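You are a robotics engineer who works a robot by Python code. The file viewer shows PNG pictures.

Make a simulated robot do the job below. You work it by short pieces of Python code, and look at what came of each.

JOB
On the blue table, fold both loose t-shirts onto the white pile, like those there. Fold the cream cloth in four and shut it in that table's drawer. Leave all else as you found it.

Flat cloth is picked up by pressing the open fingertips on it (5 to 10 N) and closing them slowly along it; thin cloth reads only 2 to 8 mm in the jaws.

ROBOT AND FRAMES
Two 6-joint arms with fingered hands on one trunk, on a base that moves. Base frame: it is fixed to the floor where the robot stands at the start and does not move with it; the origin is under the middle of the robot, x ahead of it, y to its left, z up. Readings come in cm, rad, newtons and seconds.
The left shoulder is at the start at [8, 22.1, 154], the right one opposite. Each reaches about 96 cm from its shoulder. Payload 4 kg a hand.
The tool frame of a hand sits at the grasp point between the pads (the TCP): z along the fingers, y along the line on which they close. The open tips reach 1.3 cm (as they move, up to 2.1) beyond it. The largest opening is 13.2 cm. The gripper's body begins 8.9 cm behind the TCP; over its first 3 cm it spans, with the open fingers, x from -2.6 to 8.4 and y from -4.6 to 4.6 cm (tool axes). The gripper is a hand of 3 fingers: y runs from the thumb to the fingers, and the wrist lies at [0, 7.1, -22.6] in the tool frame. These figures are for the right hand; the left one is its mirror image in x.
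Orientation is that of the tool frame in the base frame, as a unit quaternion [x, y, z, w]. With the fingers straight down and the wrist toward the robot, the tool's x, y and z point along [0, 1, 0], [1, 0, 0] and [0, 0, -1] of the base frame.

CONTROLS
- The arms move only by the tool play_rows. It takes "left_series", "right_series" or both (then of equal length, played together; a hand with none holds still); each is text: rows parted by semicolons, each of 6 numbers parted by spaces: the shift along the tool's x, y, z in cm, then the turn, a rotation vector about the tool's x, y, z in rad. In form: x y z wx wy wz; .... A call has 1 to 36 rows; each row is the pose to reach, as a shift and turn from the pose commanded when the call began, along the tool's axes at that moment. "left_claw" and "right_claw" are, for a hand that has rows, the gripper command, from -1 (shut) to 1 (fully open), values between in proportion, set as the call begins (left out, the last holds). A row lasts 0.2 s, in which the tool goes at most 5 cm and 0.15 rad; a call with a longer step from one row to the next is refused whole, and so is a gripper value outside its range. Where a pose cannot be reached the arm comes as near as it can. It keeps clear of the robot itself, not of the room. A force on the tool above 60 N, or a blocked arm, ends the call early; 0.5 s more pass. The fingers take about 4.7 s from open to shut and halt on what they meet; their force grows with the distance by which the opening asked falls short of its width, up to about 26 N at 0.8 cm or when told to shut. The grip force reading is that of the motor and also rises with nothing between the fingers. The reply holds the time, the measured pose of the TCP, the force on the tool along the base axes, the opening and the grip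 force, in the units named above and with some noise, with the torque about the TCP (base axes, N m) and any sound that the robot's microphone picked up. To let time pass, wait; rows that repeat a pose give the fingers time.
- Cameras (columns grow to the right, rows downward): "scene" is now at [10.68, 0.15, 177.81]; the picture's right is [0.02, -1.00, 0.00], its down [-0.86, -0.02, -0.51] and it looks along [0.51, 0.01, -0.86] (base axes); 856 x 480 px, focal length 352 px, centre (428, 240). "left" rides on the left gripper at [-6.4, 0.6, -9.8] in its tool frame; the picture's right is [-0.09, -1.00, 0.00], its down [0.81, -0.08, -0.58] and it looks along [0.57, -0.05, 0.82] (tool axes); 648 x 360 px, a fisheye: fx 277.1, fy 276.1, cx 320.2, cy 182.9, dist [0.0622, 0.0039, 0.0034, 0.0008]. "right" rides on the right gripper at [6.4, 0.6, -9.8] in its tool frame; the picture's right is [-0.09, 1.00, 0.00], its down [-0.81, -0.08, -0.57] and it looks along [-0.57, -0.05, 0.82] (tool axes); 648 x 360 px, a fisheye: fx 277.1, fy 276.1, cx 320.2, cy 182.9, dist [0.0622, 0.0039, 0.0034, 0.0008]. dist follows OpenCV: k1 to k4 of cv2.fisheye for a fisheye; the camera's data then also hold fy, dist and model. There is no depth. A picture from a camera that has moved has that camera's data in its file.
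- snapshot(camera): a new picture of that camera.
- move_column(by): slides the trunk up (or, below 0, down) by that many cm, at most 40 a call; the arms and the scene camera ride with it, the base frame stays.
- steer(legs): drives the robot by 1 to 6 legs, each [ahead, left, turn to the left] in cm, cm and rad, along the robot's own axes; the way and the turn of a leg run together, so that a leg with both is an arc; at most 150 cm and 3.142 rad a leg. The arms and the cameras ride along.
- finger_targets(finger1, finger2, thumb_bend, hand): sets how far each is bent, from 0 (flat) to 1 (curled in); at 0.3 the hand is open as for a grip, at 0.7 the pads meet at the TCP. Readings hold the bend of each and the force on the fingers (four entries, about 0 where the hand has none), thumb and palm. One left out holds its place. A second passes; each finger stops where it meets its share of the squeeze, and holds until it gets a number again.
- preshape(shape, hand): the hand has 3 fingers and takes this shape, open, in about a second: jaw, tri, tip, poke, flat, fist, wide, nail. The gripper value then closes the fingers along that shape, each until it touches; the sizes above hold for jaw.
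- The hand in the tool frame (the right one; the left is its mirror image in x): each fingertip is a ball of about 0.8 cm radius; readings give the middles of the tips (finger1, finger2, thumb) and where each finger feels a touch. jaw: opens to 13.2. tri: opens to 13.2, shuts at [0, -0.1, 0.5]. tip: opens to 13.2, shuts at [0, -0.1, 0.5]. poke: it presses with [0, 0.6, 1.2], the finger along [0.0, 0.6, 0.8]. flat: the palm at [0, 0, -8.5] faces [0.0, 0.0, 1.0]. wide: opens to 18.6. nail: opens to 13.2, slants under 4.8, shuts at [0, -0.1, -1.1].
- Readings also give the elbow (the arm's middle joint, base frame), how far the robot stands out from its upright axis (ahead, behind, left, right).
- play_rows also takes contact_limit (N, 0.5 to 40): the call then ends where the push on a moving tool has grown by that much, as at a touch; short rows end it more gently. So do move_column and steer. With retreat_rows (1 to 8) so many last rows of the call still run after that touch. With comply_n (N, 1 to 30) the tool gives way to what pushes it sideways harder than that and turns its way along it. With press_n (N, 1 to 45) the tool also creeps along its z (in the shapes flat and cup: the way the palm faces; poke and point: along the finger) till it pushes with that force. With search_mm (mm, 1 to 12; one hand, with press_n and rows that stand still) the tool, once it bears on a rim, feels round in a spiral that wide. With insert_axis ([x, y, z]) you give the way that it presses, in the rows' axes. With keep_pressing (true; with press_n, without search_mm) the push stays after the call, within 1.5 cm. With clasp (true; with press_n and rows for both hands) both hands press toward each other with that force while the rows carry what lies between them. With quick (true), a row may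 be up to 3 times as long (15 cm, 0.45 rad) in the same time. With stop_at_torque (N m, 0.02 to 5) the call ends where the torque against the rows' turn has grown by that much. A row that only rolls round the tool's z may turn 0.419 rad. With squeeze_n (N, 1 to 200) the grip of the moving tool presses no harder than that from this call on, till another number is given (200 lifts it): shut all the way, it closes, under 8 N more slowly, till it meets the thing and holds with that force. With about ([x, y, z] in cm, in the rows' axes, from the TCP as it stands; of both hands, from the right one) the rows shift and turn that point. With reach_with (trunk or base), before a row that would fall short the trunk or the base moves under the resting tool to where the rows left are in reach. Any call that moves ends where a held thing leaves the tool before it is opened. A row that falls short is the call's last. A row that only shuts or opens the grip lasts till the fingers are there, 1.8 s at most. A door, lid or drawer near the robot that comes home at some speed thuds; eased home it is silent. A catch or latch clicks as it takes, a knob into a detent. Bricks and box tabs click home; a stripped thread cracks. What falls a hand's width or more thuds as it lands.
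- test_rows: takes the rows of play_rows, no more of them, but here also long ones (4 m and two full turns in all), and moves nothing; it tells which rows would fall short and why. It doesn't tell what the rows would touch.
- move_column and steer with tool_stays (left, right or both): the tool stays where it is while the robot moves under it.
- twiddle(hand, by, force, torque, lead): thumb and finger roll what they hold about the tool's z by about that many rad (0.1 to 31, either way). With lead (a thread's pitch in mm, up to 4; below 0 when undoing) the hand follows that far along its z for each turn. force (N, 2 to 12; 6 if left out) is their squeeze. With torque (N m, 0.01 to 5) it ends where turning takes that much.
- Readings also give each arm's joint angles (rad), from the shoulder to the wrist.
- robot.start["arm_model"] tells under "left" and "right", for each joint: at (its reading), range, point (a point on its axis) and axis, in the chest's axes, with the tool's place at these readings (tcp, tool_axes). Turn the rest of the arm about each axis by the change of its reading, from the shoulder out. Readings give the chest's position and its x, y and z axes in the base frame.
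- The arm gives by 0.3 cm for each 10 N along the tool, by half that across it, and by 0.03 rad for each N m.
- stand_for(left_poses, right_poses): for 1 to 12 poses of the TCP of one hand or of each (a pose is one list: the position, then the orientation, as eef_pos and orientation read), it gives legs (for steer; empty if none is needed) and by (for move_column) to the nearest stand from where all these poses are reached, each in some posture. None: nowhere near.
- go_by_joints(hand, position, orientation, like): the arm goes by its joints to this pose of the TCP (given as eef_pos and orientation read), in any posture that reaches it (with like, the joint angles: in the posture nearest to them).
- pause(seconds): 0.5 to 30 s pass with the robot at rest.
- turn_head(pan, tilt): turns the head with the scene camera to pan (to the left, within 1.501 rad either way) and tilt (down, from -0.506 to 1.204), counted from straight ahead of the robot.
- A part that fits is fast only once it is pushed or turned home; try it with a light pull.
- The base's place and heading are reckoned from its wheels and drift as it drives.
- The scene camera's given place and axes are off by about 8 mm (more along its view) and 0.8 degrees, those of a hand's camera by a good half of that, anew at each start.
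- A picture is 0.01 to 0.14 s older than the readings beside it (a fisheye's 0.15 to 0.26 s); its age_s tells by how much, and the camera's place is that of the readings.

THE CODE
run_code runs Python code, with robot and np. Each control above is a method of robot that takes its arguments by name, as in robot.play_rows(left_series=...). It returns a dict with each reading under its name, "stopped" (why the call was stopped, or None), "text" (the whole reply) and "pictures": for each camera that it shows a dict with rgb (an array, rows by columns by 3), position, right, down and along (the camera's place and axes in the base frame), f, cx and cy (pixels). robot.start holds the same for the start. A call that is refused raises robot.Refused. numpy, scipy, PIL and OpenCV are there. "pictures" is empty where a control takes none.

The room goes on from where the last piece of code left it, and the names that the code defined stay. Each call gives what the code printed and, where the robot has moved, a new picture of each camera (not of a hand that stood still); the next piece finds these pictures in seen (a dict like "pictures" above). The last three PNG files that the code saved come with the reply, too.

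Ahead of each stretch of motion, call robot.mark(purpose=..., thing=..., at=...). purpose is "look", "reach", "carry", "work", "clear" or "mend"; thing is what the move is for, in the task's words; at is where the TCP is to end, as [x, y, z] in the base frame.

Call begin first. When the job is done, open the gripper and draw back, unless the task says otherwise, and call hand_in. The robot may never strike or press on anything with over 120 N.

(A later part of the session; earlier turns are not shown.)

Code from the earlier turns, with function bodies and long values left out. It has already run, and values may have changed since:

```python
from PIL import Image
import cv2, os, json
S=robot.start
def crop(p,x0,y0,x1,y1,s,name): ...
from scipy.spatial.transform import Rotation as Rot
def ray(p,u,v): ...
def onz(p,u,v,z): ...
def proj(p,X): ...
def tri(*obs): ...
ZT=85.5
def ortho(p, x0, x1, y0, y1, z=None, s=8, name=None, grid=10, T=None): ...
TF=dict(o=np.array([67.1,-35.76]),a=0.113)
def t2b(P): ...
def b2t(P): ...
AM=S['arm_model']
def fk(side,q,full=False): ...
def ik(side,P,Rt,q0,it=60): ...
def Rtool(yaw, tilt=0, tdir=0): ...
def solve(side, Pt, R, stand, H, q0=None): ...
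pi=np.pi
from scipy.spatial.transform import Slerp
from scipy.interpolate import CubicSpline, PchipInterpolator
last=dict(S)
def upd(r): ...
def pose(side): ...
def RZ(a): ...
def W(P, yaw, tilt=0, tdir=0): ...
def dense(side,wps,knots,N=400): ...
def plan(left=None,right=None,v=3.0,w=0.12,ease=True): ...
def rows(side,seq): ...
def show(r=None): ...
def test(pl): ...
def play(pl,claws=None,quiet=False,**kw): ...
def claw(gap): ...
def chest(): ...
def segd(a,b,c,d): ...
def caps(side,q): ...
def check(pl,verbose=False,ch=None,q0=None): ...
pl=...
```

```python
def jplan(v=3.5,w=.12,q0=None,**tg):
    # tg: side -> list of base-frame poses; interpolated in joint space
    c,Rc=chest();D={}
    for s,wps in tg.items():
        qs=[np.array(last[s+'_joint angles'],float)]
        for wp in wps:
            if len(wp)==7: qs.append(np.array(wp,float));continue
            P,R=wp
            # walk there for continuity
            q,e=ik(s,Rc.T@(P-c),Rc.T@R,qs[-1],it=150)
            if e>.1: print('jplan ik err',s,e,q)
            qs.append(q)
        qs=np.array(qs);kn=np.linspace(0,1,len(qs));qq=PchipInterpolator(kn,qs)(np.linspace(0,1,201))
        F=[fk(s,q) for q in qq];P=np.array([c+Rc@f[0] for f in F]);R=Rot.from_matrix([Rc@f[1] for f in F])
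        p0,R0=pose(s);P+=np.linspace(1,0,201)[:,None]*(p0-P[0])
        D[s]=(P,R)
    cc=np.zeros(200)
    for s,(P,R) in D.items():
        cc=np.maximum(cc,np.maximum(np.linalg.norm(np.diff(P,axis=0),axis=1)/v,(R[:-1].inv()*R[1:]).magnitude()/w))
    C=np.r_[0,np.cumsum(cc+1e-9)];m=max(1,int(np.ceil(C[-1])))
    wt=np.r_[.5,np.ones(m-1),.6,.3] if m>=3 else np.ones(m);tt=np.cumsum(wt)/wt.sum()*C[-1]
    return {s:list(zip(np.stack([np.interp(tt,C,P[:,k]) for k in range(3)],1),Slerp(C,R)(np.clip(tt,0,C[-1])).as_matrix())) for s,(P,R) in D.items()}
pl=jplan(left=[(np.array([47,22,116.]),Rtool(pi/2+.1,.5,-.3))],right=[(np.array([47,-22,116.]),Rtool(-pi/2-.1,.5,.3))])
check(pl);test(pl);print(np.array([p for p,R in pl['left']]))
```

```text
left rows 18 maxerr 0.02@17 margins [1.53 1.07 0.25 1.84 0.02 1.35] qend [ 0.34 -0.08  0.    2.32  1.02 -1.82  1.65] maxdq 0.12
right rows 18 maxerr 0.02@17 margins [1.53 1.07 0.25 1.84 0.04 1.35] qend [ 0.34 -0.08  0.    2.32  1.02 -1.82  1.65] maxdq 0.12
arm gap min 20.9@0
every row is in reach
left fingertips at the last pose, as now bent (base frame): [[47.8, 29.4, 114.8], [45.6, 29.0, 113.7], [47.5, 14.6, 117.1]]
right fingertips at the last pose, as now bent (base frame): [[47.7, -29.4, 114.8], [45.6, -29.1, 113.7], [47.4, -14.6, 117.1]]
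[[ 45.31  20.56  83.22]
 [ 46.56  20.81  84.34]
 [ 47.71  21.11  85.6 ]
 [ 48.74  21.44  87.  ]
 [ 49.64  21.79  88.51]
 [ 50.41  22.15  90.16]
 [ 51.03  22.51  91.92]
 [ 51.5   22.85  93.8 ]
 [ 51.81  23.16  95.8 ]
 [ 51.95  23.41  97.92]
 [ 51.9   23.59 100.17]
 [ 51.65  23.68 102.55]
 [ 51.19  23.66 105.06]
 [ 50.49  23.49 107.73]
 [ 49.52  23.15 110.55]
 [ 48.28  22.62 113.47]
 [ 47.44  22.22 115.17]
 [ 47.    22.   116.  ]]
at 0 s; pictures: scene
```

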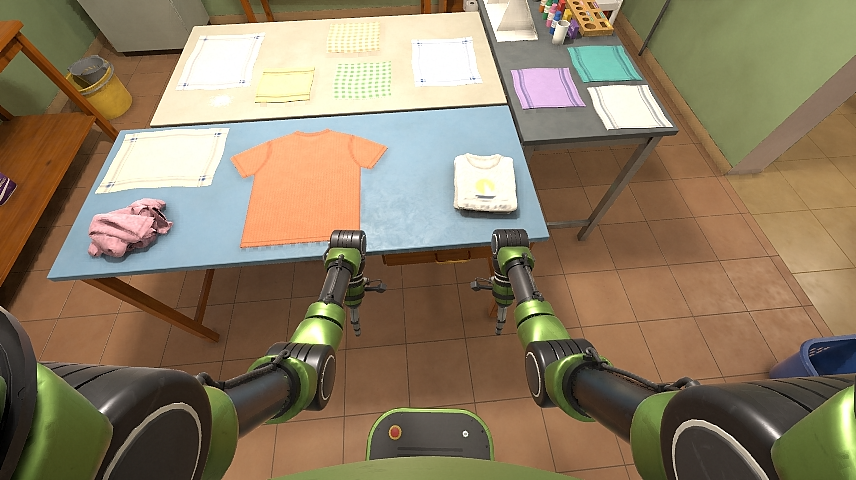

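```python
def leg_to(u,v,psi=0):
    x,y,h=last['robot x, y, heading'];tg=t2b([u,v,0])[:2];th=TF['a']+psi-h
    d=RZ(-h)[:2,:2]@(tg-[x,y])
    if abs(th)>1e-4:
        V=np.array([[np.sin(th),-(1-np.cos(th))],[1-np.cos(th),np.sin(th)]])/th;d=np.linalg.solve(V,d)
    return [float(d[0]),float(d[1]),float(th)]
robot.mark(purpose='reach',thing='orange t-shirt',at=[47,22,116])
play(pl,claws=dict(left=claw(4.5),right=claw(4.5)))
print(last['left_fingertips'],last['right_fingertips'])
P1={c:robot.snapshot(camera=c)['pictures'][c] for c in('scene','left','right')}
lg=leg_to(-25,75.6);print(lg)
robot.mark(purpose='reach',thing='orange t-shirt',at=list(t2b([22,97,116])))
r=upd(robot.steer(legs=[lg]));show(r);print(r['text'])
```

```text
t 5.0 stopped: None
  left T [-13.56  59.72 116.06] yaw 1.51 z [ 0.44 -0.19 -0.88] F [-0.7, -1.0, 0.4] gap 4.38 gf 0.0 ff [0.0, 0.0, 0.1, 0.0, 0.1, 0.0]
  right T [-18.55  15.93 116.04] yaw -1.74 z [ 0.47  0.09 -0.88] F [-1.4, -2.4, -1.3] gap 4.4 gf 0.1 ff [0.0, 0.0, 0.1, 0.0, 0.0, 0.1]
  | left joints allow a turn about the tool's z of: [0.175, -1.396] | right joints allow a turn about the tool's z of: [1.396, -0.175]
[[-1.18, 3.09, 0.5], [1.19, 2.98, 0.4], [0.02, -3.13, 0.42]] [[1.27, 2.96, 0.42], [-1.2, 2.97, 0.51], [0.0, -3.1, 0.4]]
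[35.21151426170029, 34.902686317956146, 0.114]
t 8.5 stopped: None
  left T [ 21.52  98.14 116.01] yaw 1.62 z [ 0.46 -0.14 -0.88] F [-1.0, -1.1, 1.0] gap 4.38 gf 0.1 ff [0.0, 0.0, 0.1, 0.1, 0.0, 0.1]
  right T [ 21.2   54.09 116.03] yaw -1.63 z [ 0.46  0.14 -0.88] F [-1.4, -1.4, -1.3] gap 4.4 gf 0.1 ff [0.0, 0.0, 0.0, 0.0, 0.0, 0.0]
clock: 8.5
left_eef_pos: [77.42, 64.18, 116.01]
left_orientation: [-0.101, 0.964, -0.072, 0.237]
left_contact_force: [-1.0, -1.1, 1.0]
left_moment: [0.16, -0.04, 0.09]
left_finger_gap: 4.38
left_gripper_force: 0.1
left_shape: jaw
left_bend: [0.56, 0.56, 0.57]
left_finger forces: [0.0, 0.0, 0.1, 0.1, 0.0, 0.1]
left_fingertips: [[-1.18, 3.09, 0.5], [1.19, 2.98, 0.4], [0.02, -3.13, 0.42]]
left_joint angles: [0.344, -0.086, 0.0, 2.327, 1.021, -1.826, 1.651]
left_elbow: [39.1, 60.3, 116.3]
right_eef_pos: [82.07, 20.38, 116.03]
right_orientation: [0.969, 0.003, 0.227, -0.098]
right_contact_force: [-1.4, -1.4, -1.3]
right_moment: [0.28, -0.24, 0.03]
right_finger_gap: 4.4
right_gripper_force: 0.1
right_shape: jaw
right_bend: [0.57, 0.57, 0.57]
right_finger forces: [0.0, 0.0, 0.0, 0.0, 0.0, 0.0]
right_fingertips: [[1.27, 2.96, 0.42], [-1.2, 2.97, 0.51], [0.0, -3.1, 0.4]]
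right_joint angles: [0.347, -0.086, 0.0, 2.327, 1.028, -1.827, 1.649]
right_elbow: [43.9, 16.0, 116.3]
trunk travel left (down, up): [-79.3, 4.7]
robot x, y, heading: [32.92, 37.05, 0.105]
stands out: [49.0, 29.0, 38.0, 38.0]
chest position: [33.35, 37.31, 153.99]
chest axes: [[0.9942, 0.1072, -0.0022], [-0.1072, 0.9942, -0.0006], [0.0021, 0.0008, 1.0]]
head pan, tilt: [0.019, 1.037]
at 8 s; pictures: scene, right, left
```

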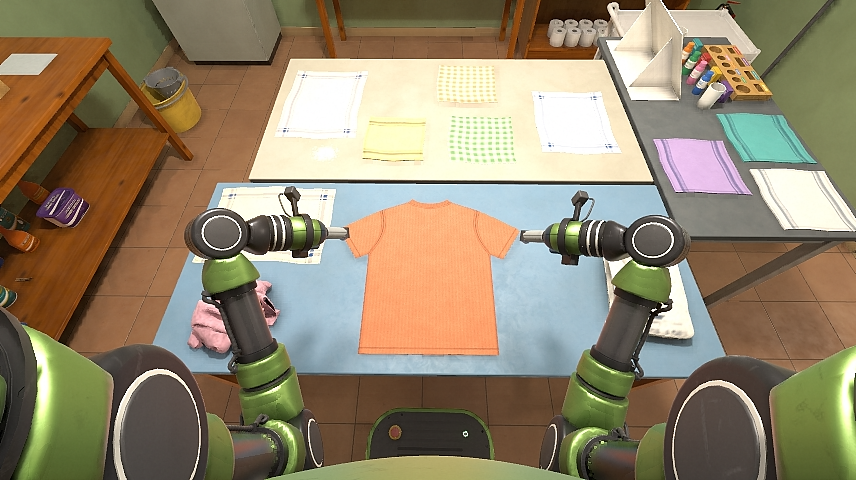

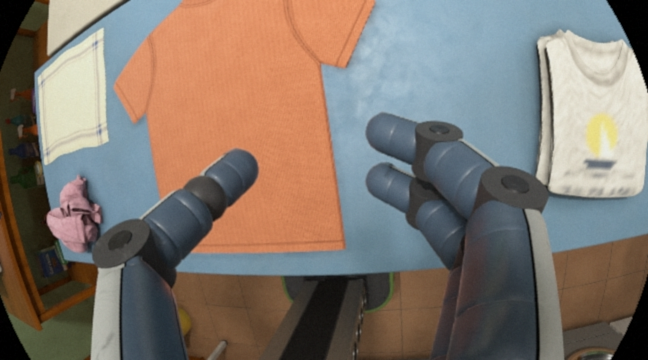

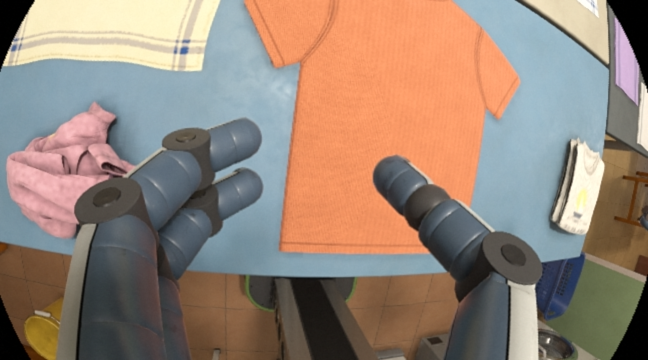

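```python
P2=dict(seen)
a=ortho(P2['scene'],-5,65,-5,155,s=8,T=t2b)
b=ortho(P2['left'],-5,65,-5,155,s=8,T=t2b)
c=ortho(P2['right'],-5,65,-5,155,s=8,T=t2b)
Image.fromarray(np.vstack([a,b,c])).save('a.png')
crop(P2['right'],500,10,648,220,5,'b.png')
crop(P2['left'],0,80,170,260,6,'c.png')
```

```text
at 8 s; pictures: a.png, b.png, c.png
```

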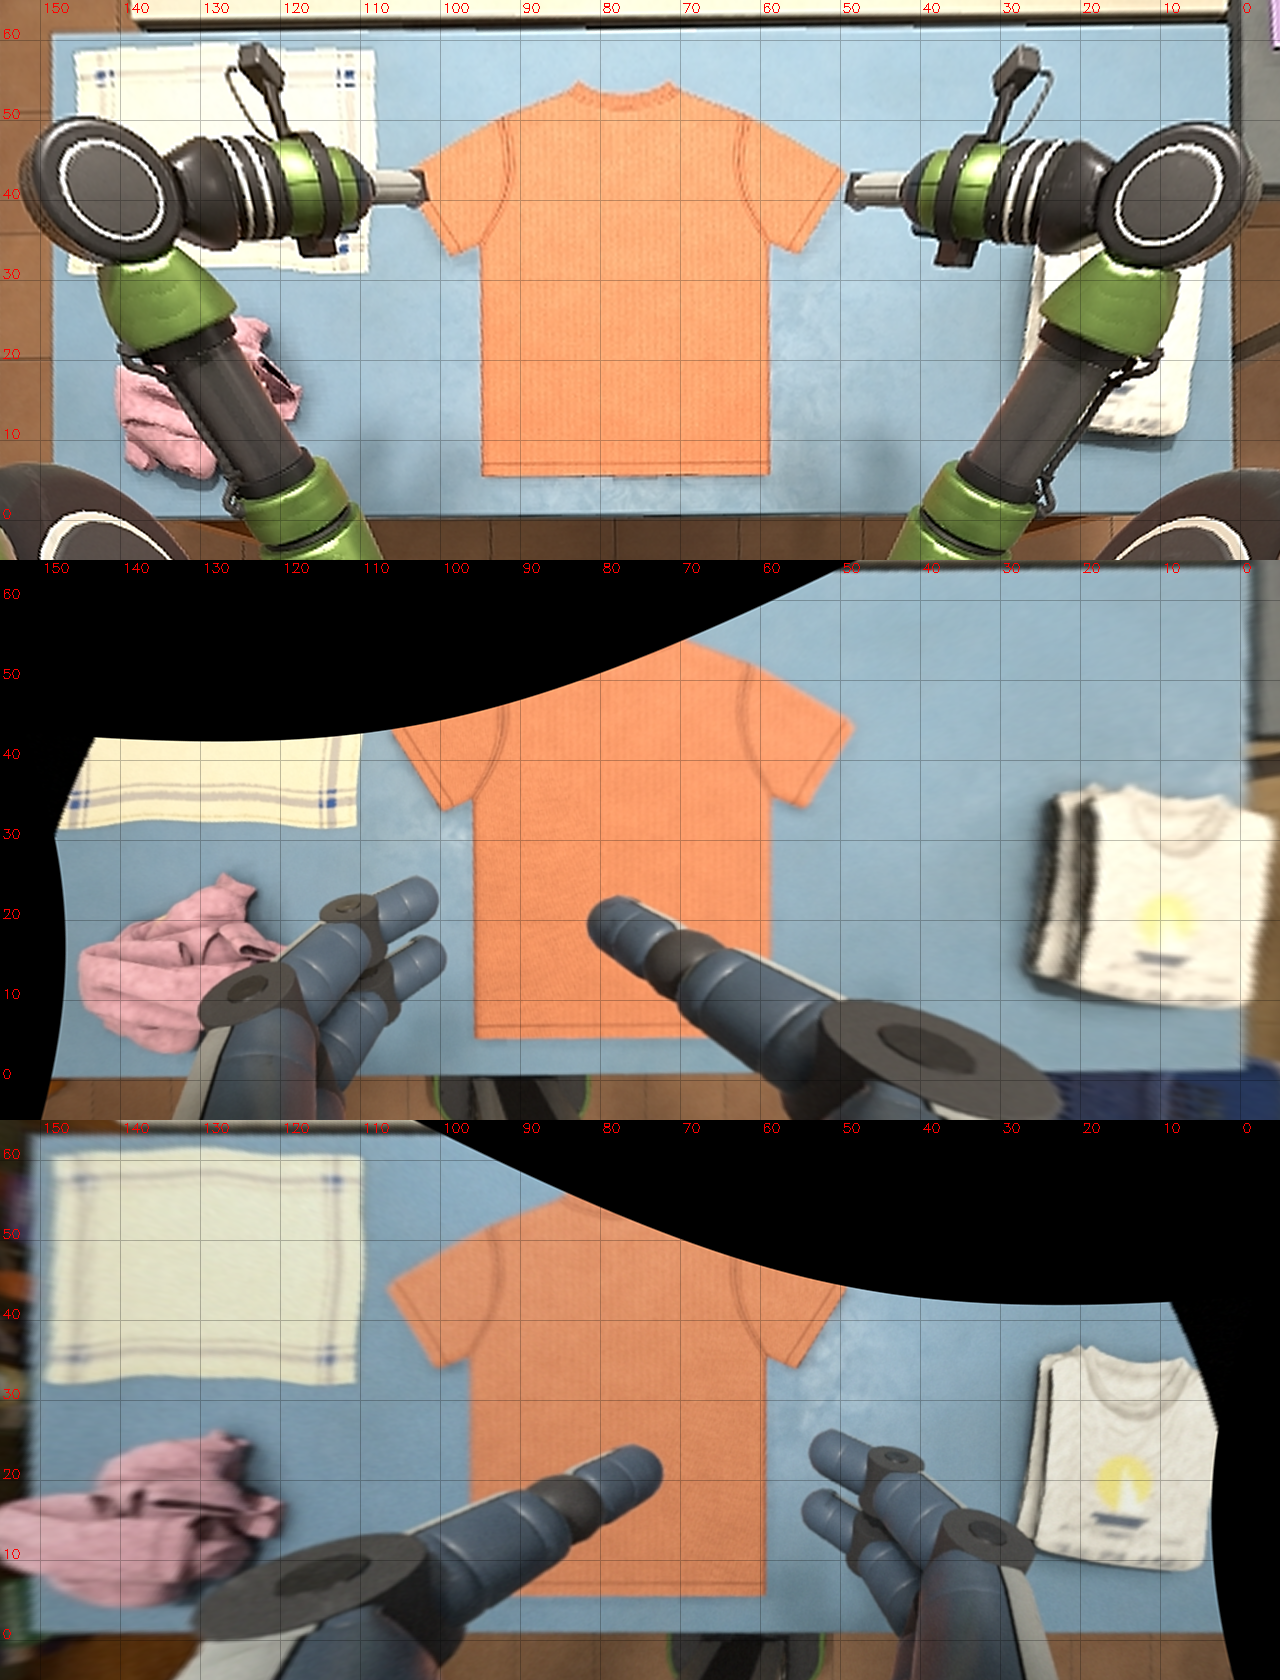

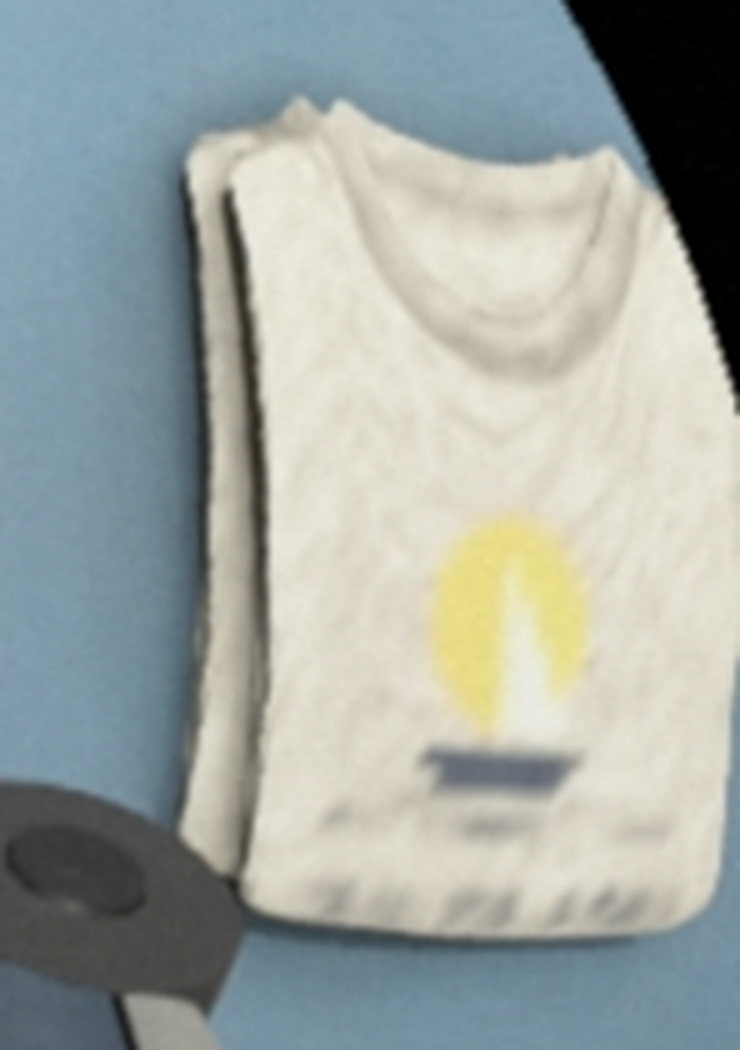

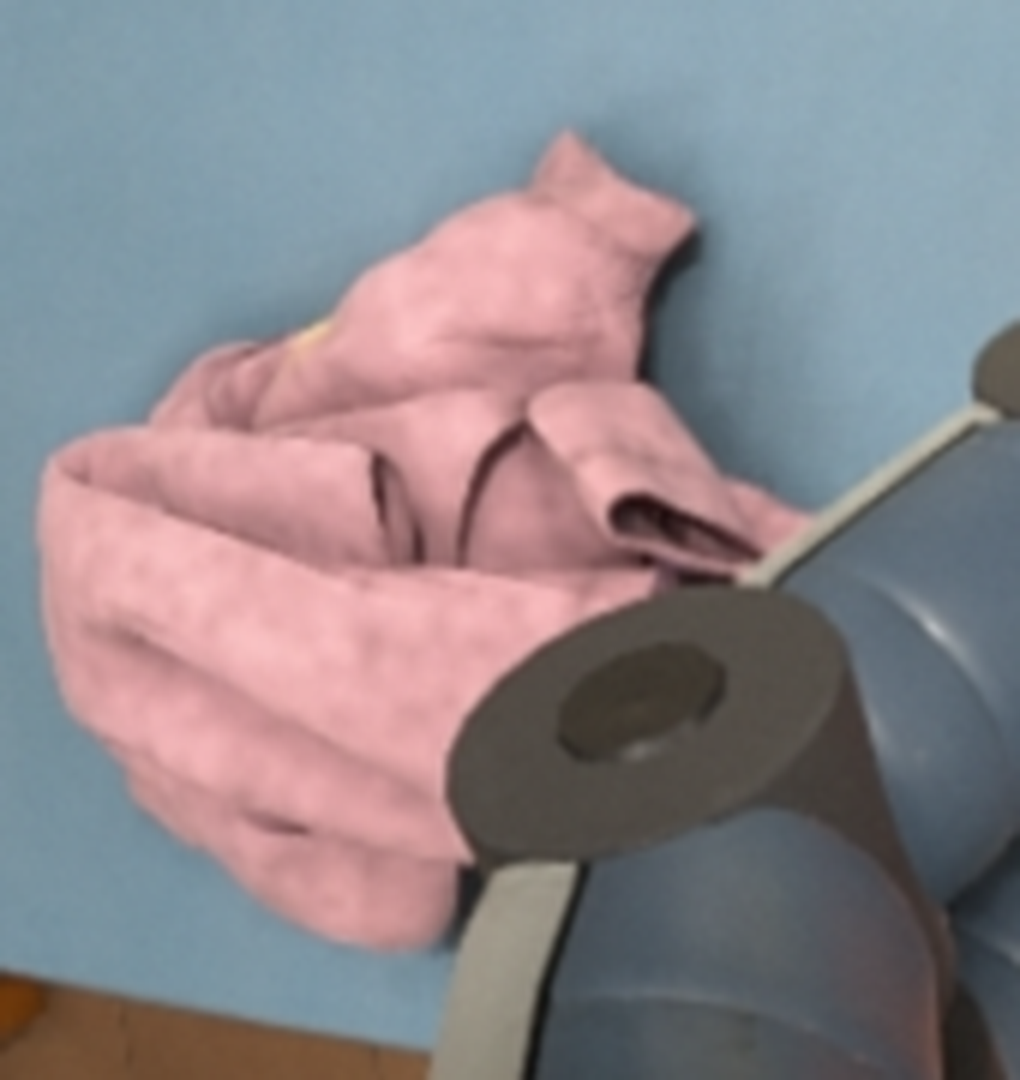

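```python
def o2px(p,col,row,x1=65,y1=155,s=8,z=None):
    return proj(p,t2b([x1-row/s,y1-col/s,ZT if z is None else z]))[0]
feat=dict(hemL=((482,476),(475,1038-560),None),hemR=((770,476),None,(766,1596-1120)),
 pitL=((481,243),(473,800-560),(470,1357-1120)),pitR=((769,242),(772,797-560),(767,1355-1120)),
 slL=((450,256),(443,810-560),(437,1368-1120)),slR=((801,254),(806,808-560),(798,1368-1120)),
 tipR=((843,173),(854,725-560),None),clothFR=((368,273),(356,827-560),(356,1384-1120)),
 boat=(None,(1162,959-560),(1120,1520-1120)),collar=(None,(1172,857-560),(1137,1410-1120)),
 neckL=(None,(1132,788-560),(1088,1347-1120)),neckR=(None,(1217,796-560),(1187,1358-1120)),pNL=(None,(1090,995-560),(1035,1560-1120)),pNR=(None,(1250,1006-560),(1205,1566-1120)),pFL=(None,(1100,797-560),(1053,1358-1120)))
for k,f in feat.items():
    obs=[(P2[c],*o2px(P2[c],*x)) for c,x in zip(('scene','left','right'),f) if x]
    X,e=tri(*obs);s=''
    if f[1] and f[2] and f[0]: s=b2t(tri(*obs[1:])[0])
    print(k,b2t(X),np.round(e,2),s)
```

```text
hemL [ 5.36 95.2  85.25] [0.45 0.45] 
hemR [ 5.53 59.   85.87] [0.22 0.22] 
pitL [34.95 95.49 85.68] [0.72 0.4  0.47] [35.1  95.9  85.77]
pitR [35.16 58.93 85.77] [0.49 0.15 0.38] [35.33 59.02 86.05]
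slL [33.48 99.3  85.87] [0.82 0.37 0.52] [33.71 99.64 86.09]
slR [33.59 55.03 85.99] [0.54 0.28 0.31] [33.77 55.17 86.33]
tipR [43.38 49.76 86.4 ] [0.48 0.48] 
clothFR [ 31.56 109.91  85.45] [0.97 0.58 0.53] [ 31.82 110.52  85.44]
boat [15.78 18.48 89.52] [0.06 0.06] 
collar [27.82 16.19 89.05] [0.39 0.39] 
neckL [35.16 22.24 89.7 ] [0.05 0.05] 
neckR [34.5   9.61 88.34] [0.12 0.12] 
pNL [11.84 28.87 90.73] [0.27 0.27] 
pNR [10.6   9.13 89.75] [0.01 0.01] 
pFL [33.97 26.28 89.88] [0.06 0.06]
at 8 s; pictures: none, as the robot has not moved
```

```python
ZT=85.7
robot.mark(purpose='reach',thing='orange t-shirt',at=list(t2b([22,97,99])))
r=upd(robot.move_column(by=-17));show(r)
pl=plan(left=[W((34,100,98),pi/2+.1,.15,0),W((40.5,100.6,ZT+5),pi/2+.2)],right=[W((12,76,98),-pi/2,.15,0),W((7.9,92.7,ZT+5),-pi/2)],v=3.5)
check(pl);test(pl);
```

```text
t 11.0 stopped: None
  left T [21.46 98.05 99.17] yaw 1.62 z [ 0.46 -0.14 -0.88] F [-0.6, -1.0, 0.7] gap 4.38 gf 0.1 ff [0.1, 0.0, 0.0, 0.0, 0.1, 0.0]
  right T [21.14 53.99 99.15] yaw -1.63 z [ 0.46  0.14 -0.88] F [-0.8, -2.1, -1.4] gap 4.4 gf 0.0 ff [0.1, 0.1, 0.0, 0.0, 0.0, 0.0]
left rows 15 maxerr 0.01@14 margins [1.54 1.11 0.28 1.86 0.05 1.17] qend [ 0.17  0.57  0.    1.27  0.71 -1.76  1.78] maxdq 0.09
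right rows 15 maxerr 0.01@14 margins [0.98 1.02 0.13 1.87 0.18 0.45] qend [-0.89  0.13  0.    1.93  0.42 -1.5   2.55] maxdq 0.13
arm gap min 0.4@14
every row is in reach
left fingertips at the last pose, as now bent (base frame): [[96.2, 72.0, 90.1], [93.9, 71.3, 90.1], [96.9, 65.8, 90.2]]
right fingertips at the last pose, as now bent (base frame): [[66.0, 54.4, 90.1], [63.6, 54.2, 90.1], [64.1, 60.4, 90.2]]
at 11 s; pictures: scene, right, left
```

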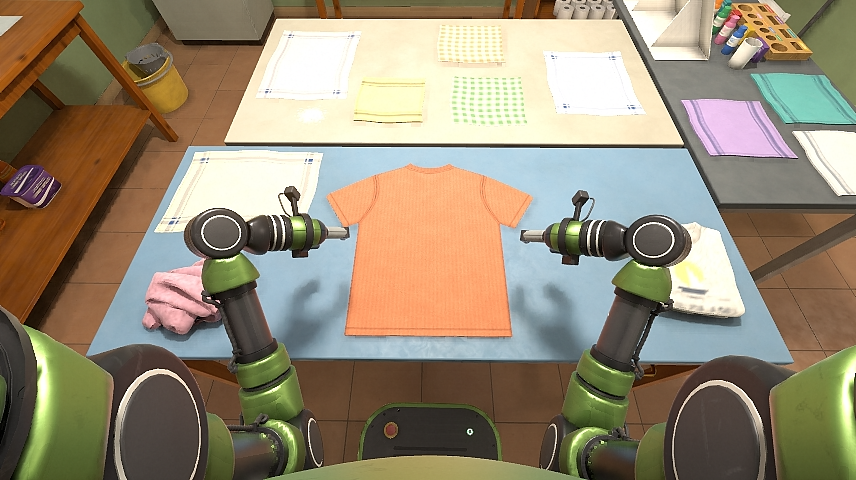

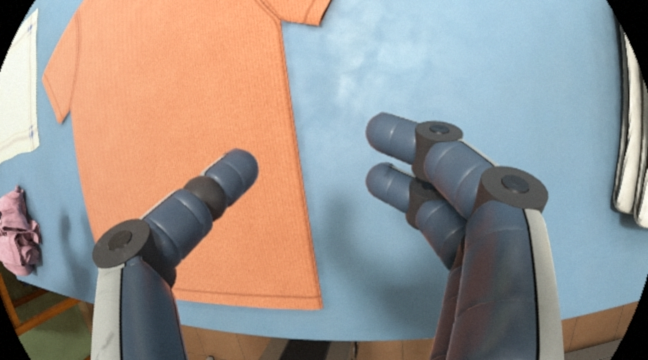

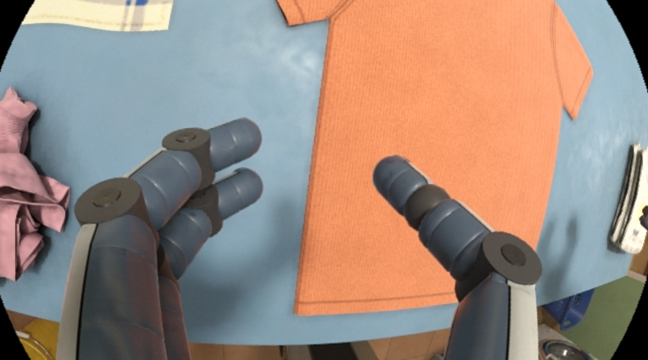

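```python
P3=dict(seen)
def gapq(ql,qr):
    A=caps('left',ql);B=caps('right',qr)
    M=np.array([[segd(a,b,c_,d_)-r-r2 for c_,d_,r2 in B] for a,b,r in A]);i=np.unravel_index(M.argmin(),M.shape)
    return round(M.min(),1),(int(i[0]),int(i[1]))
def evalseq(st,H,L,R,ql=None,qr=None):
    out=[]
    for l,r in zip(L,R):
        ql,el=solve('left',l[0],l[1],st,H,ql);qr,er=solve('right',r[0],r[1],st,H,qr)
        out.append((gapq(ql,qr),round(el,1),round(er,1)))
    return out
q0l=[0.17,0.57,0,1.27,0.71,-1.76,1.78];q0r=[-0.89,0.13,0,1.93,0.42,-1.5,2.55]
def foldL(tl=.5,tr=.5,yr=-pi/2):
    L=[((40.5,100.6,ZT+1.5),Rtool(pi/2+.2)),((40.5,87,ZT+11),Rtool(pi/2+.1,tl/2,pi/2)),((40.5,75.6,ZT+2.5),Rtool(pi/2,tl,pi/2))]
    R=[((7.9,92.7,ZT+1.5),Rtool(yr)),((7.9,87,ZT+5),Rtool(yr,tr/2,pi/2)),((7.9,83.7,ZT+2.5),Rtool(yr,tr,pi/2))]
    return L,R
for st,H in [((-25,76,0),137),((-25,76,0),143),((-25,88,0),137),((-25,90,-.3),137),((-25,100,-.45),137),((-28,85,-.3),137)]:
    for tl,tr in [(.5,.5),(0,.5),(.3,.5)]:
        print(st,H,tl,tr,evalseq(st,H,*foldL(tl,tr),q0l,q0r))
```

```text
(-25, 76, 0) 137 0.5 0.5 [((np.float64(0.8), (0, 2)), np.float64(0.0), np.float64(0.0)), ((np.float64(1.6), (0, 3)), np.float64(0.0), np.float64(0.0)), ((np.float64(5.5), (0, 2)), np.float64(0.0), np.float64(0.0))]
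(-25, 76, 0) 137 0 0.5 [((np.float64(0.8), (0, 2)), np.float64(0.0), np.float64(0.0)), ((np.float64(3.3), (0, 3)), np.float64(0.0), np.float64(0.0)), ((np.float64(6.6), (0, 3)), np.float64(0.0), np.float64(0.0))]
(-25, 76, 0) 137 0.3 0.5 [((np.float64(0.8), (0, 2)), np.float64(0.0), np.float64(0.0)), ((np.float64(2.3), (0, 3)), np.float64(0.0), np.float64(0.0)), ((np.float64(5.9), (0, 3)), np.float64(0.0), np.float64(0.0))]
(-25, 76, 0) 143 0.5 0.5 [((np.float64(3.4), (0, 2)), np.float64(0.0), np.float64(0.0)), ((np.float64(4.1), (0, 2)), np.float64(0.0), np.float64(0.0)), ((np.float64(11.5), (0, 2)), np.float64(0.0), np.float64(0.0))]
(-25, 76, 0) 143 0 0.5 [((np.float64(3.4), (0, 2)), np.float64(0.0), np.float64(0.0)), ((np.float64(6.1), (0, 2)), np.float64(0.0), np.float64(0.0)), ((np.float64(11.2), (0, 2)), np.float64(0.0), np.float64(0.0))]
(-25, 76, 0) 143 0.3 0.5 [((np.float64(3.4), (0, 2)), np.float64(0.0), np.float64(0.0)), ((np.float64(4.9), (0, 2)), np.float64(0.0), np.float64(0.0)), ((np.float64(10.2), (0, 2)), np.float64(0.0), np.float64(0.0))]
(-25, 88, 0) 137 0.5 0.5 [((np.float64(7.8), (0, 2)), np.float64(0.0), np.float64(0.0)), ((np.float64(8.3), (0, 3)), np.float64(0.0), np.float64(0.0)), ((np.float64(12.9), (1, 2)), np.float64(2.3), np.float64(0.0))]
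(-25, 88, 0) 137 0 0.5 [((np.float64(7.8), (0, 2)), np.float64(0.0), np.float64(0.0)), ((np.float64(9.8), (0, 3)), np.float64(0.0), np.float64(0.0)), ((np.float64(14.1), (0, 3)), np.float64(0.0), np.float64(0.0))]
(-25, 88, 0) 137 0.3 0.5 [((np.float64(7.8), (0, 2)), np.float64(0.0), np.float64(0.0)), ((np.float64(8.8), (0, 3)), np.float64(0.0), np.float64(0.0)), ((np.float64(15.1), (1, 2)), np.float64(0.0), np.float64(0.0))]
(-25, 90, -0.3) 137 0.5 0.5 [((np.float64(6.0), (0, 3)), np.float64(0.0), np.float64(0.0)), ((np.float64(6.3), (0, 3)), np.float64(0.0), np.float64(0.0)), ((np.float64(10.4), (0, 3)), np.float64(0.0), np.float64(0.0))]
(-25, 90, -0.3) 137 0 0.5 [((np.float64(6.0), (0, 3)), np.float64(0.0), np.float64(0.0)), ((np.float64(8.2), (0, 3)), np.float64(0.0), np.float64(0.0)), ((np.float64(11.1), (0, 3)), np.float64(0.0), np.float64(0.0))]
(-25, 90, -0.3) 137 0.3 0.5 [((np.float64(6.0), (0, 3)), np.float64(0.0), np.float64(0.0)), ((np.float64(7.0), (0, 3)), np.float64(0.0), np.float64(0.0)), ((np.float64(9.9), (0, 3)), np.float64(0.0), np.float64(0.0))]
(-25, 100, -0.45) 137 0.5 0.5 [((np.float64(10.8), (0, 3)), np.float64(0.0), np.float64(0.0)), ((np.float64(10.7), (0, 3)), np.float64(0.0), np.float64(0.0)), ((np.float64(15.7), (1, 2)), np.float64(0.0), np.float64(0.0))]
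(-25, 100, -0.45) 137 0 0.5 [((np.float64(10.8), (0, 3)), np.float64(0.0), np.float64(0.0)), ((np.float64(12.8), (0, 3)), np.float64(0.0), np.float64(0.0)), ((np.float64(15.3), (1, 5)), np.float64(0.0), np.float64(0.0))]
(-25, 100, -0.45) 137 0.3 0.5 [((np.float64(10.8), (0, 3)), np.float64(0.0), np.float64(0.0)), ((np.float64(11.5), (0, 3)), np.float64(0.0), np.float64(0.0)), ((np.float64(14.4), (1, 5)), np.float64(0.0), np.float64(0.0))]
(-28, 85, -0.3) 137 0.5 0.5 [((np.float64(3.5), (0, 3)), np.float64(0.0), np.float64(0.0)), ((np.float64(3.8), (0, 3)), np.float64(0.0), np.float64(0.0)), ((np.float64(8.0), (0, 2)), np.float64(0.0), np.float64(0.0))]
(-28, 85, -0.3) 137 0 0.5 [((np.float64(3.5), (0, 3)), np.float64(0.0), np.float64(0.0)), ((np.float64(5.6), (0, 3)), np.float64(0.0), np.float64(0.0)), ((np.float64(8.7), (0, 3)), np.float64(0.0), np.float64(0.0))]
(-28, 85, -0.3) 137 0.3 0.5 [((np.float64(3.5), (0, 3)), np.float64(0.0), np.float64(0.0)), ((np.float64(4.5), (0, 3)), np.float64(0.0), np.float64(0.0)), ((np.float64(7.8), (0, 3)), np.float64(0.0), np.float64(0.0))]
at 11 s; pictures: none, as the robot has not moved
```

```python
for dv in (0,2,4,6,9):
    pl=plan(left=[W((34,100,98),pi/2+.1,.15,0),W((40.5,100.6,ZT+5),pi/2+.2),W((40.5,100.6,ZT+1.5),pi/2+.2)],right=[W((12,76,98),-pi/2,.15,0),W((7.9,92.7+dv,ZT+5),-pi/2),W((7.9,92.7+dv,ZT+1.5),-pi/2)],v=3.5)
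    print(dv);check(pl)
    r=robot.test_rows(**{s+'_series':rows(s,q) for s,q in pl.items()});print([l for l in r['text'].split('\n') if 'fingertips' not in l])
```

```text
0
left rows 16 maxerr 0.01@15 margins [1.54 1.11 0.28 1.86 0.05 1.17] qend [ 0.17  0.56  0.    1.19  0.7  -1.69  1.72] maxdq 0.10
right rows 16 maxerr 0.01@15 margins [0.98 1.02 0.13 1.87 0.18 0.45] qend [-0.89  0.1   0.    1.86  0.43 -1.41  2.51] maxdq 0.13
arm gap min 0.6@13
['right hand would fall short: row 14 (row 14: the arm would meet the other arm; short by 0.4 cm and 0.0 rad; another posture of the arm reaches the last pose; with reach_with the robot looks for a place from which the rows are in reach)']
2
left rows 16 maxerr 0.02@15 margins [1.54 1.12 0.28 1.86 0.06 1.17] qend [ 0.17  0.56  0.    1.19  0.7  -1.69  1.72] maxdq 0.11
right rows 16 maxerr 0.02@15 margins [0.95 1.02 0.13 1.87 0.18 0.43] qend [-0.92  0.14  0.    1.81  0.41 -1.39  2.53] maxdq 0.13
arm gap min -1.3@13
['left hand would fall short: row 14, 15, 16 (row 14: the arm would meet the other arm; short by 1.0 cm and 0.017 rad; another posture of the arm reaches the last pose; with reach_with the robot looks for a place from which the rows are in reach)', 'right hand would fall short: row 13, 14 (row 13: the arm would meet the other arm; short by 0.7 cm and 0.0 rad; another posture of the arm reaches the last pose; with reach_with the robot looks for a place from which the rows are in reach)']
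4
left rows 17 maxerr 0.01@16 margins [1.54 1.11 0.28 1.86 0.06 1.17] qend [ 0.17  0.56  0.    1.19  0.7  -1.69  1.72] maxdq 0.10
right rows 17 maxerr 0.01@16 margins [0.92 1.02 0.12 1.87 0.18 0.41] qend [-0.95  0.18  0.    1.76  0.4  -1.36  2.55] maxdq 0.13
arm gap min -3.2@14
['left hand would fall short: row 16, 17 (row 16: the arm would meet the other arm; short by 1.5 cm and 0.0 rad; another posture of the arm reaches the last pose; with reach_with the robot looks for a place from which the rows are in reach)', 'right hand would fall short: row 14, 15, 16 (row 14: the arm would meet the other arm; short by 3.4 cm and 0.017 rad; another posture of the arm reaches the last pose; with reach_with the robot looks for a place from which the rows are in reach)']
6
left rows 18 maxerr 0.01@17 margins [1.54 1.11 0.28 1.86 0.05 1.17] qend [ 0.17  0.56  0.    1.19  0.7  -1.69  1.72] maxdq 0.09
right rows 18 maxerr 0.01@17 margins [0.89 1.02 0.12 1.87 0.18 0.4 ] qend [-0.97  0.23  0.    1.7   0.38 -1.34  2.57] maxdq 0.13
arm gap min -5.1@15
['left hand would fall short: row 17, 18 (row 17: the arm would meet the other arm; short by 1.4 cm and 0.0 rad; another posture of the arm reaches the last pose; with reach_with the robot looks for a place from which the rows are in reach)', 'right hand would fall short: row 14, 15, 16, 17 (row 14: the arm would meet the other arm; short by 2.7 cm and 0.017 rad; another posture of the arm reaches the last pose; with reach_with the robot looks for a place from which the rows are in reach)']
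9
left rows 18 maxerr 0.02@17 margins [1.54 1.12 0.28 1.86 0.06 1.17] qend [ 0.17  0.56  0.    1.19  0.7  -1.69  1.72] maxdq 0.09
right rows 18 maxerr 0.01@17 margins [0.86 1.02 0.12 1.87 0.18 0.38] qend [-1.01  0.29  0.    1.61  0.37 -1.31  2.59] maxdq 0.13
arm gap min -7.7@15
['left hand would fall short: row 17, 18 (row 17: the arm would meet the other arm; short by 1.5 cm and 0.0 rad; another posture of the arm reaches the last pose; with reach_with the robot looks for a place from which the rows are in reach)', 'right hand would fall short: row 13, 14, 15, 16, 17 (row 13: the arm would meet the other arm; short by 2.0 cm and 0.017 rad; another posture of the arm reaches the last pose; with reach_with the robot looks for a place from which the rows are in reach)']
at 11 s; pictures: scene
```

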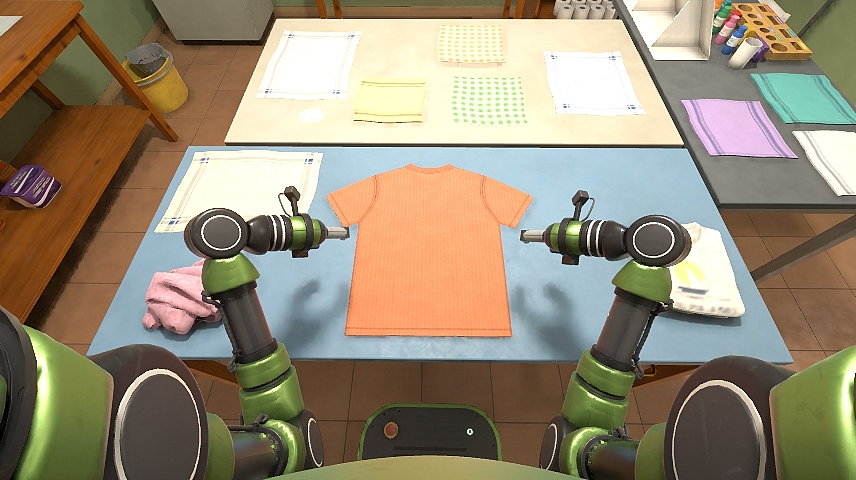

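```python
print(evalseq((-25,76,0),142,*foldL(.5,.5),q0l,q0r))
robot.mark(purpose='reach',thing='orange t-shirt',at=list(t2b([40.5,100.6,ZT+5])))
r=upd(robot.move_column(by=5))
pl=plan(left=[W((35,100,99),pi/2+.1,.15,0),W((40.5,100.6,ZT+5),pi/2+.2)],right=[W((12,76,99),-pi/2,.15,0),W((7.9,92.7,ZT+5),-pi/2)],v=3.5)
check(pl)
def tst(pl):
    n=len(next(iter(pl.values())));idx=np.unique(np.linspace(0,n-1,min(n,36)).round().astype(int))
    r=robot.test_rows(**{s+'_series':rows(s,[q[i] for i in idx]) for s,q in pl.items()})
    L=[l for l in r['text'].split('\n') if 'fingertips' not in l];print(L);return 'every row is in reach' in r['text']
if tst(pl): play(pl,claws=dict(left=claw(3.2),right=claw(3.2)))
```

```text
[((np.float64(2.8), (0, 2)), np.float64(0.0), np.float64(0.0)), ((np.float64(3.7), (0, 2)), np.float64(0.0), np.float64(0.0)), ((np.float64(10.2), (0, 2)), np.float64(0.0), np.float64(0.0))]
left rows 15 maxerr 0.01@14 margins [1.54 1.11 0.29 1.86 0.13 1.25] qend [ 0.17  0.56  0.    1.15  0.7  -1.65  1.69] maxdq 0.09
right rows 15 maxerr 0.01@14 margins [0.98 0.99 0.16 1.87 0.19 0.51] qend [-0.89  0.09  0.    1.83  0.43 -1.37  2.49] maxdq 0.12
arm gap min 1.5@14
['every row is in reach']
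t 16.0 stopped: None
  left T [ 40.53 100.72  90.8 ] yaw 1.77 z [ 0. -0. -1.] F [0.0, -0.1, 0.0] gap 3.21 gf 0.0 ff [0.0, 0.0, 0.0, 0.0, 0.0, 0.0]
  right T [ 7.89 92.83 90.78] yaw -1.57 z [ 0.  0. -1.] F [-0.3, -0.7, -0.2] gap 3.08 gf 0.1 ff [0.0, 0.0, 0.0, 0.1, 0.0, 0.1]
  | left joints allow a turn about the tool's z of: [0.698, -1.222] | right joints allow a turn about the tool's z of: [0.349, -1.047]
at 16 s; pictures: scene, right, left
```

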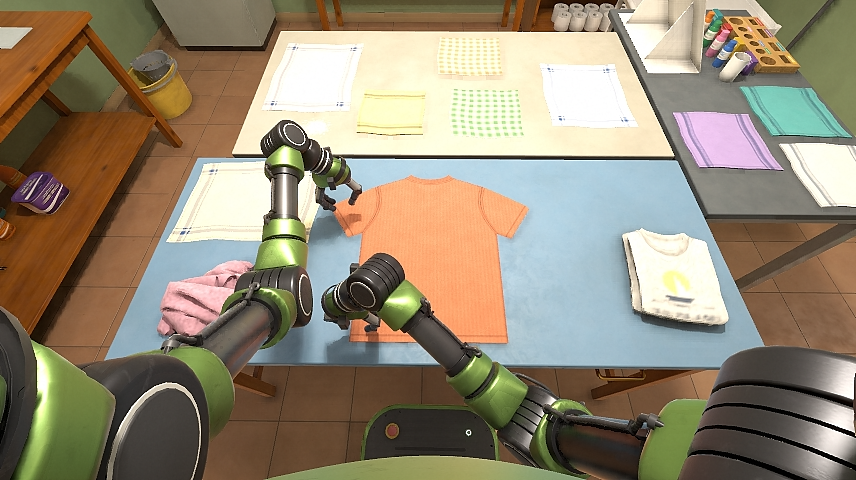

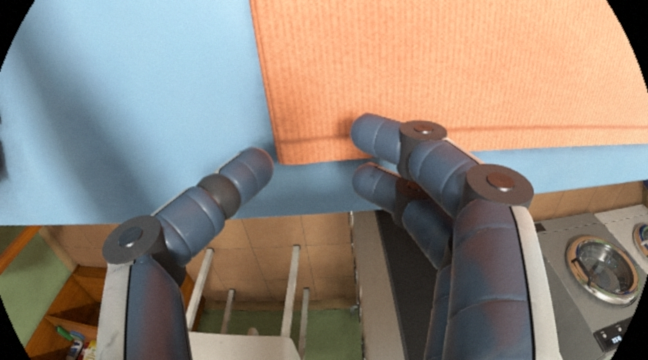

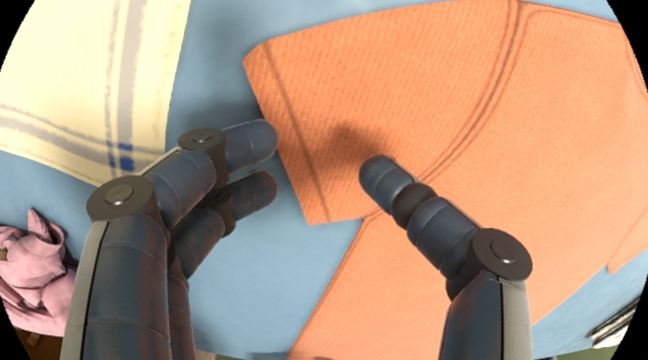

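```python
def tips(side):
    p,R=pose(side);return np.array([p+R@np.array(t) for t in last[side+'_fingertips']])
def handmap(side,p=None,half=10,s=30,z=None,c=None):
    p=p or seen[side];c=b2t(pose(side)[0]) if c is None else c
    x0,x1,y0,y1=c[0]-half,c[0]+half,c[1]-half,c[1]+half
    im=ortho(p,x0,x1,y0,y1,z=z,s=s,grid=2,T=t2b)
    for t in b2t(tips(side)):
        cv2.circle(im,(int((y1-t[1])*s),int((x1-t[0])*s)),int(.8*s),(0,255,0),2)
    return im
def both(name='a.png',**k):
    Image.fromarray(np.hstack([handmap('left',**k),handmap('right',**k)])).save(name)
both(z=ZT+.3)
print(b2t(tips('left')),b2t(tips('right')))
```

```text
[[ 41.26 103.22  90.26]
 [ 38.86 102.87  90.32]
 [ 41.05  98.28  90.42]] [[ 9.08 90.4  90.15]
 [ 6.61 90.45 90.1 ]
 [ 7.94 95.31 90.38]]
at 16 s; pictures: a.png
```

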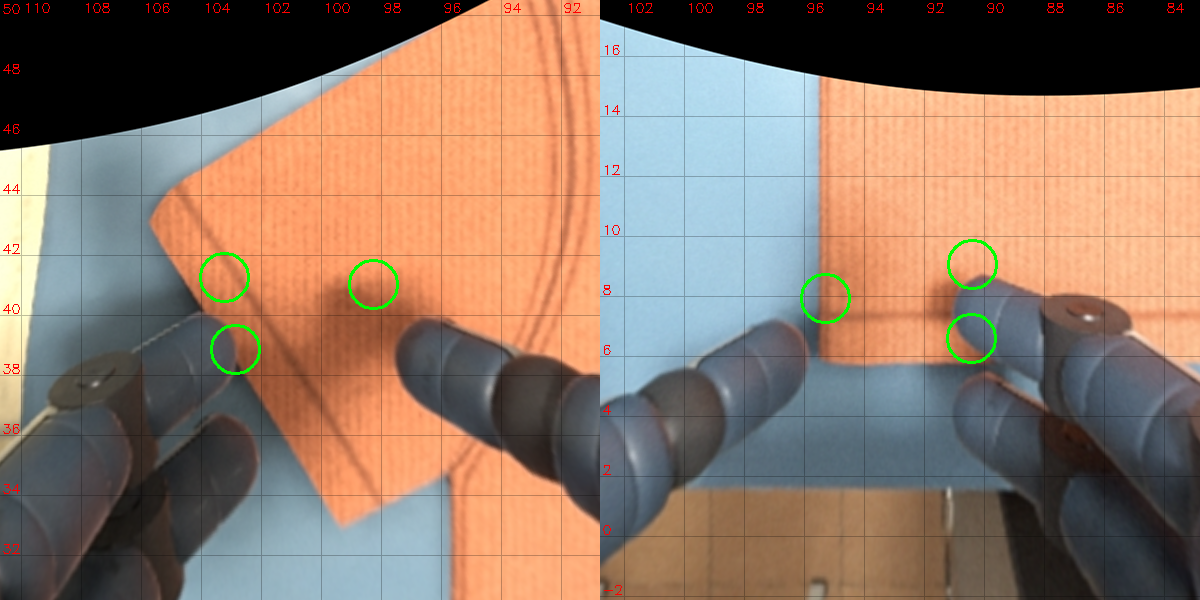

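```python
pl=plan(left=[W((41.2,100.9,ZT+2.2),pi/2+.36)],right=[W((8.1,92.5,ZT+2.2),-pi/2)],v=1.2,w=.08)
play(pl)
still=lambda n:';'.join(['0 0 0 0 0 0']*n)
r=upd(robot.play_rows(left_series=still(5),right_series=still(5),press_n=7));show(r)
print(b2t(tips('left')),b2t(tips('right')))
```

```text
t 17.7 stopped: None
  left T [ 41.15 100.79  87.9 ] yaw 1.93 z [-0.01 -0.   -1.  ] F [0.2, -0.3, 0.5] gap 3.21 gf 0.1 ff [0.1, 0.0, 0.0, 0.0, 0.1, 0.0]
  right T [ 8.1  92.5  87.91] yaw -1.57 z [ 0. -0. -1.] F [-0.3, 0.2, -1.4] gap 3.08 gf 0.2 ff [0.0, 0.0, 0.0, 0.0, 0.0, 0.1]
  | left joints allow a turn about the tool's z of: [1.396, -1.047] | right joints allow a turn about the tool's z of: [0.349, -1.222]
t 19.1 stopped: None
  left T [ 41.18 100.82  86.65] yaw 1.93 z [-0. -0. -1.] F [0.5, 0.2, 1.7] gap 3.21 gf 0.0 ff [0.0, 0.0, 0.1, 0.0, 0.0, 0.0]
  right T [ 8.12 92.44 86.61] yaw -1.57 z [ 0. -0. -1.] F [1.0, -0.9, 3.8] gap 3.08 gf 0.0 ff [0.0, 0.1, 0.0, 0.1, 0.1, 0.0]
  | left_mean force: [0.34, -0.17, 0.3] | right_mean force: [0.4, 0.17, 0.25] | left joints allow a turn about the tool's z of: [1.047, -1.047] | right joints allow a turn about the tool's z of: [0.349, -1.222]
[[ 41.5  103.41  86.11]
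 [ 39.2  102.67  86.19]
 [ 42.08  98.49  86.26]] [[ 9.35 90.06 86.13]
 [ 6.9  90.05 86.16]
 [ 8.14 94.92 86.21]]
at 19 s; pictures: scene, right, left
```

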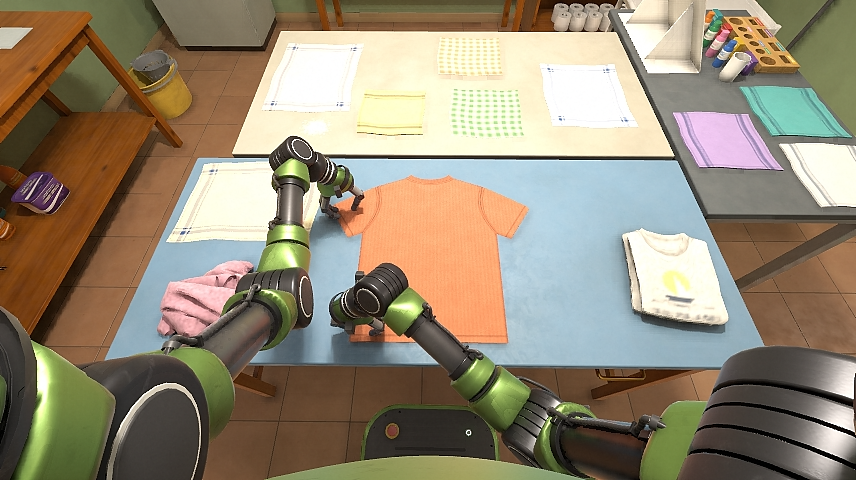

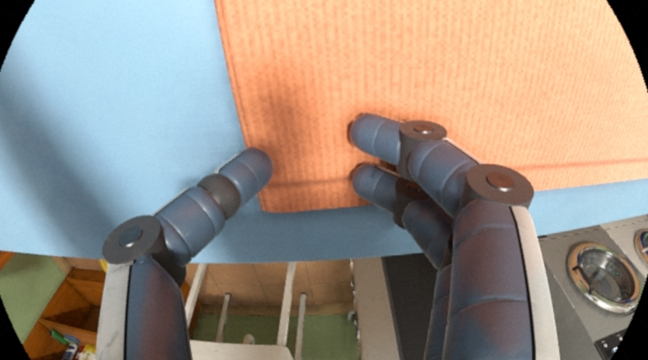

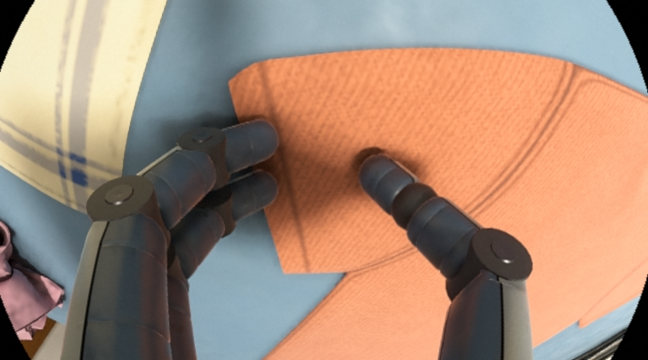

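```python
r=upd(robot.play_rows(left_series=still(3),right_series=still(3),press_n=7));show(r)
ZT=85.3
def shiftrows(dy,n=6,m=2): return ';'.join(['0 %.3f 0 0 0 0'%(dy*min(1,(i+1)/n)) for i in range(n+m)])
r=upd(robot.play_rows(left_series=shiftrows(-1.3),right_series=shiftrows(1.3),left_claw=-1,right_claw=-1,press_n=7));show(r)
print(b2t(tips('left')),b2t(tips('right')))
```

```text
t 20.3 stopped: None
  left T [ 41.2  100.85  86.63] yaw 1.93 z [-0.  0. -1.] F [-1.0, 0.3, 8.0] gap 3.06 gf 0.0 ff [0.0, 0.0, 0.0, 0.0, 0.0, 0.0]
  right T [ 8.11 92.46 86.57] yaw -1.57 z [ 0. -0. -1.] F [1.6, -0.8, 4.9] gap 3.17 gf 0.1 ff [0.0, 0.0, 0.1, 0.1, 0.0, 0.1]
  | left_mean force: [-0.27, 0.4, 5.58] | right_mean force: [1.41, -1.38, 6.1] | left joints allow a turn about the tool's z of: [1.047, -1.047] | right joints allow a turn about the tool's z of: [0.349, -1.222]
t 22.6 stopped: None
  left T [41.7  99.56 86.61] yaw 1.93 z [-0. -0. -1.] F [-0.1, 0.0, 5.0] gap 0.0 gf 25.9 ff [0.0, 0.1, 0.1, 0.1, 0.1, 0.1]
  right T [ 8.12 91.26 86.55] yaw -1.57 z [ 0.  0. -1.] F [0.5, 0.3, 6.7] gap 0.0 gf 25.9 ff [0.1, 0.1, 0.0, 0.0, 0.0, 0.0]
  | left_mean force: [-0.46, 0.82, 7.32] | right_mean force: [0.75, -0.49, 7.7] | left joints allow a turn about the tool's z of: [1.047, -1.047] | right joints allow a turn about the tool's z of: [0.349, -1.222]
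[[ 42.72 100.43  86.1 ]
 [ 40.38  99.48  86.11]
 [ 41.96  98.84  86.18]] [[ 9.27 90.49 86.03]
 [ 7.01 90.44 86.07]
 [ 8.07 91.68 86.16]]
at 23 s; pictures: scene, right, left
```

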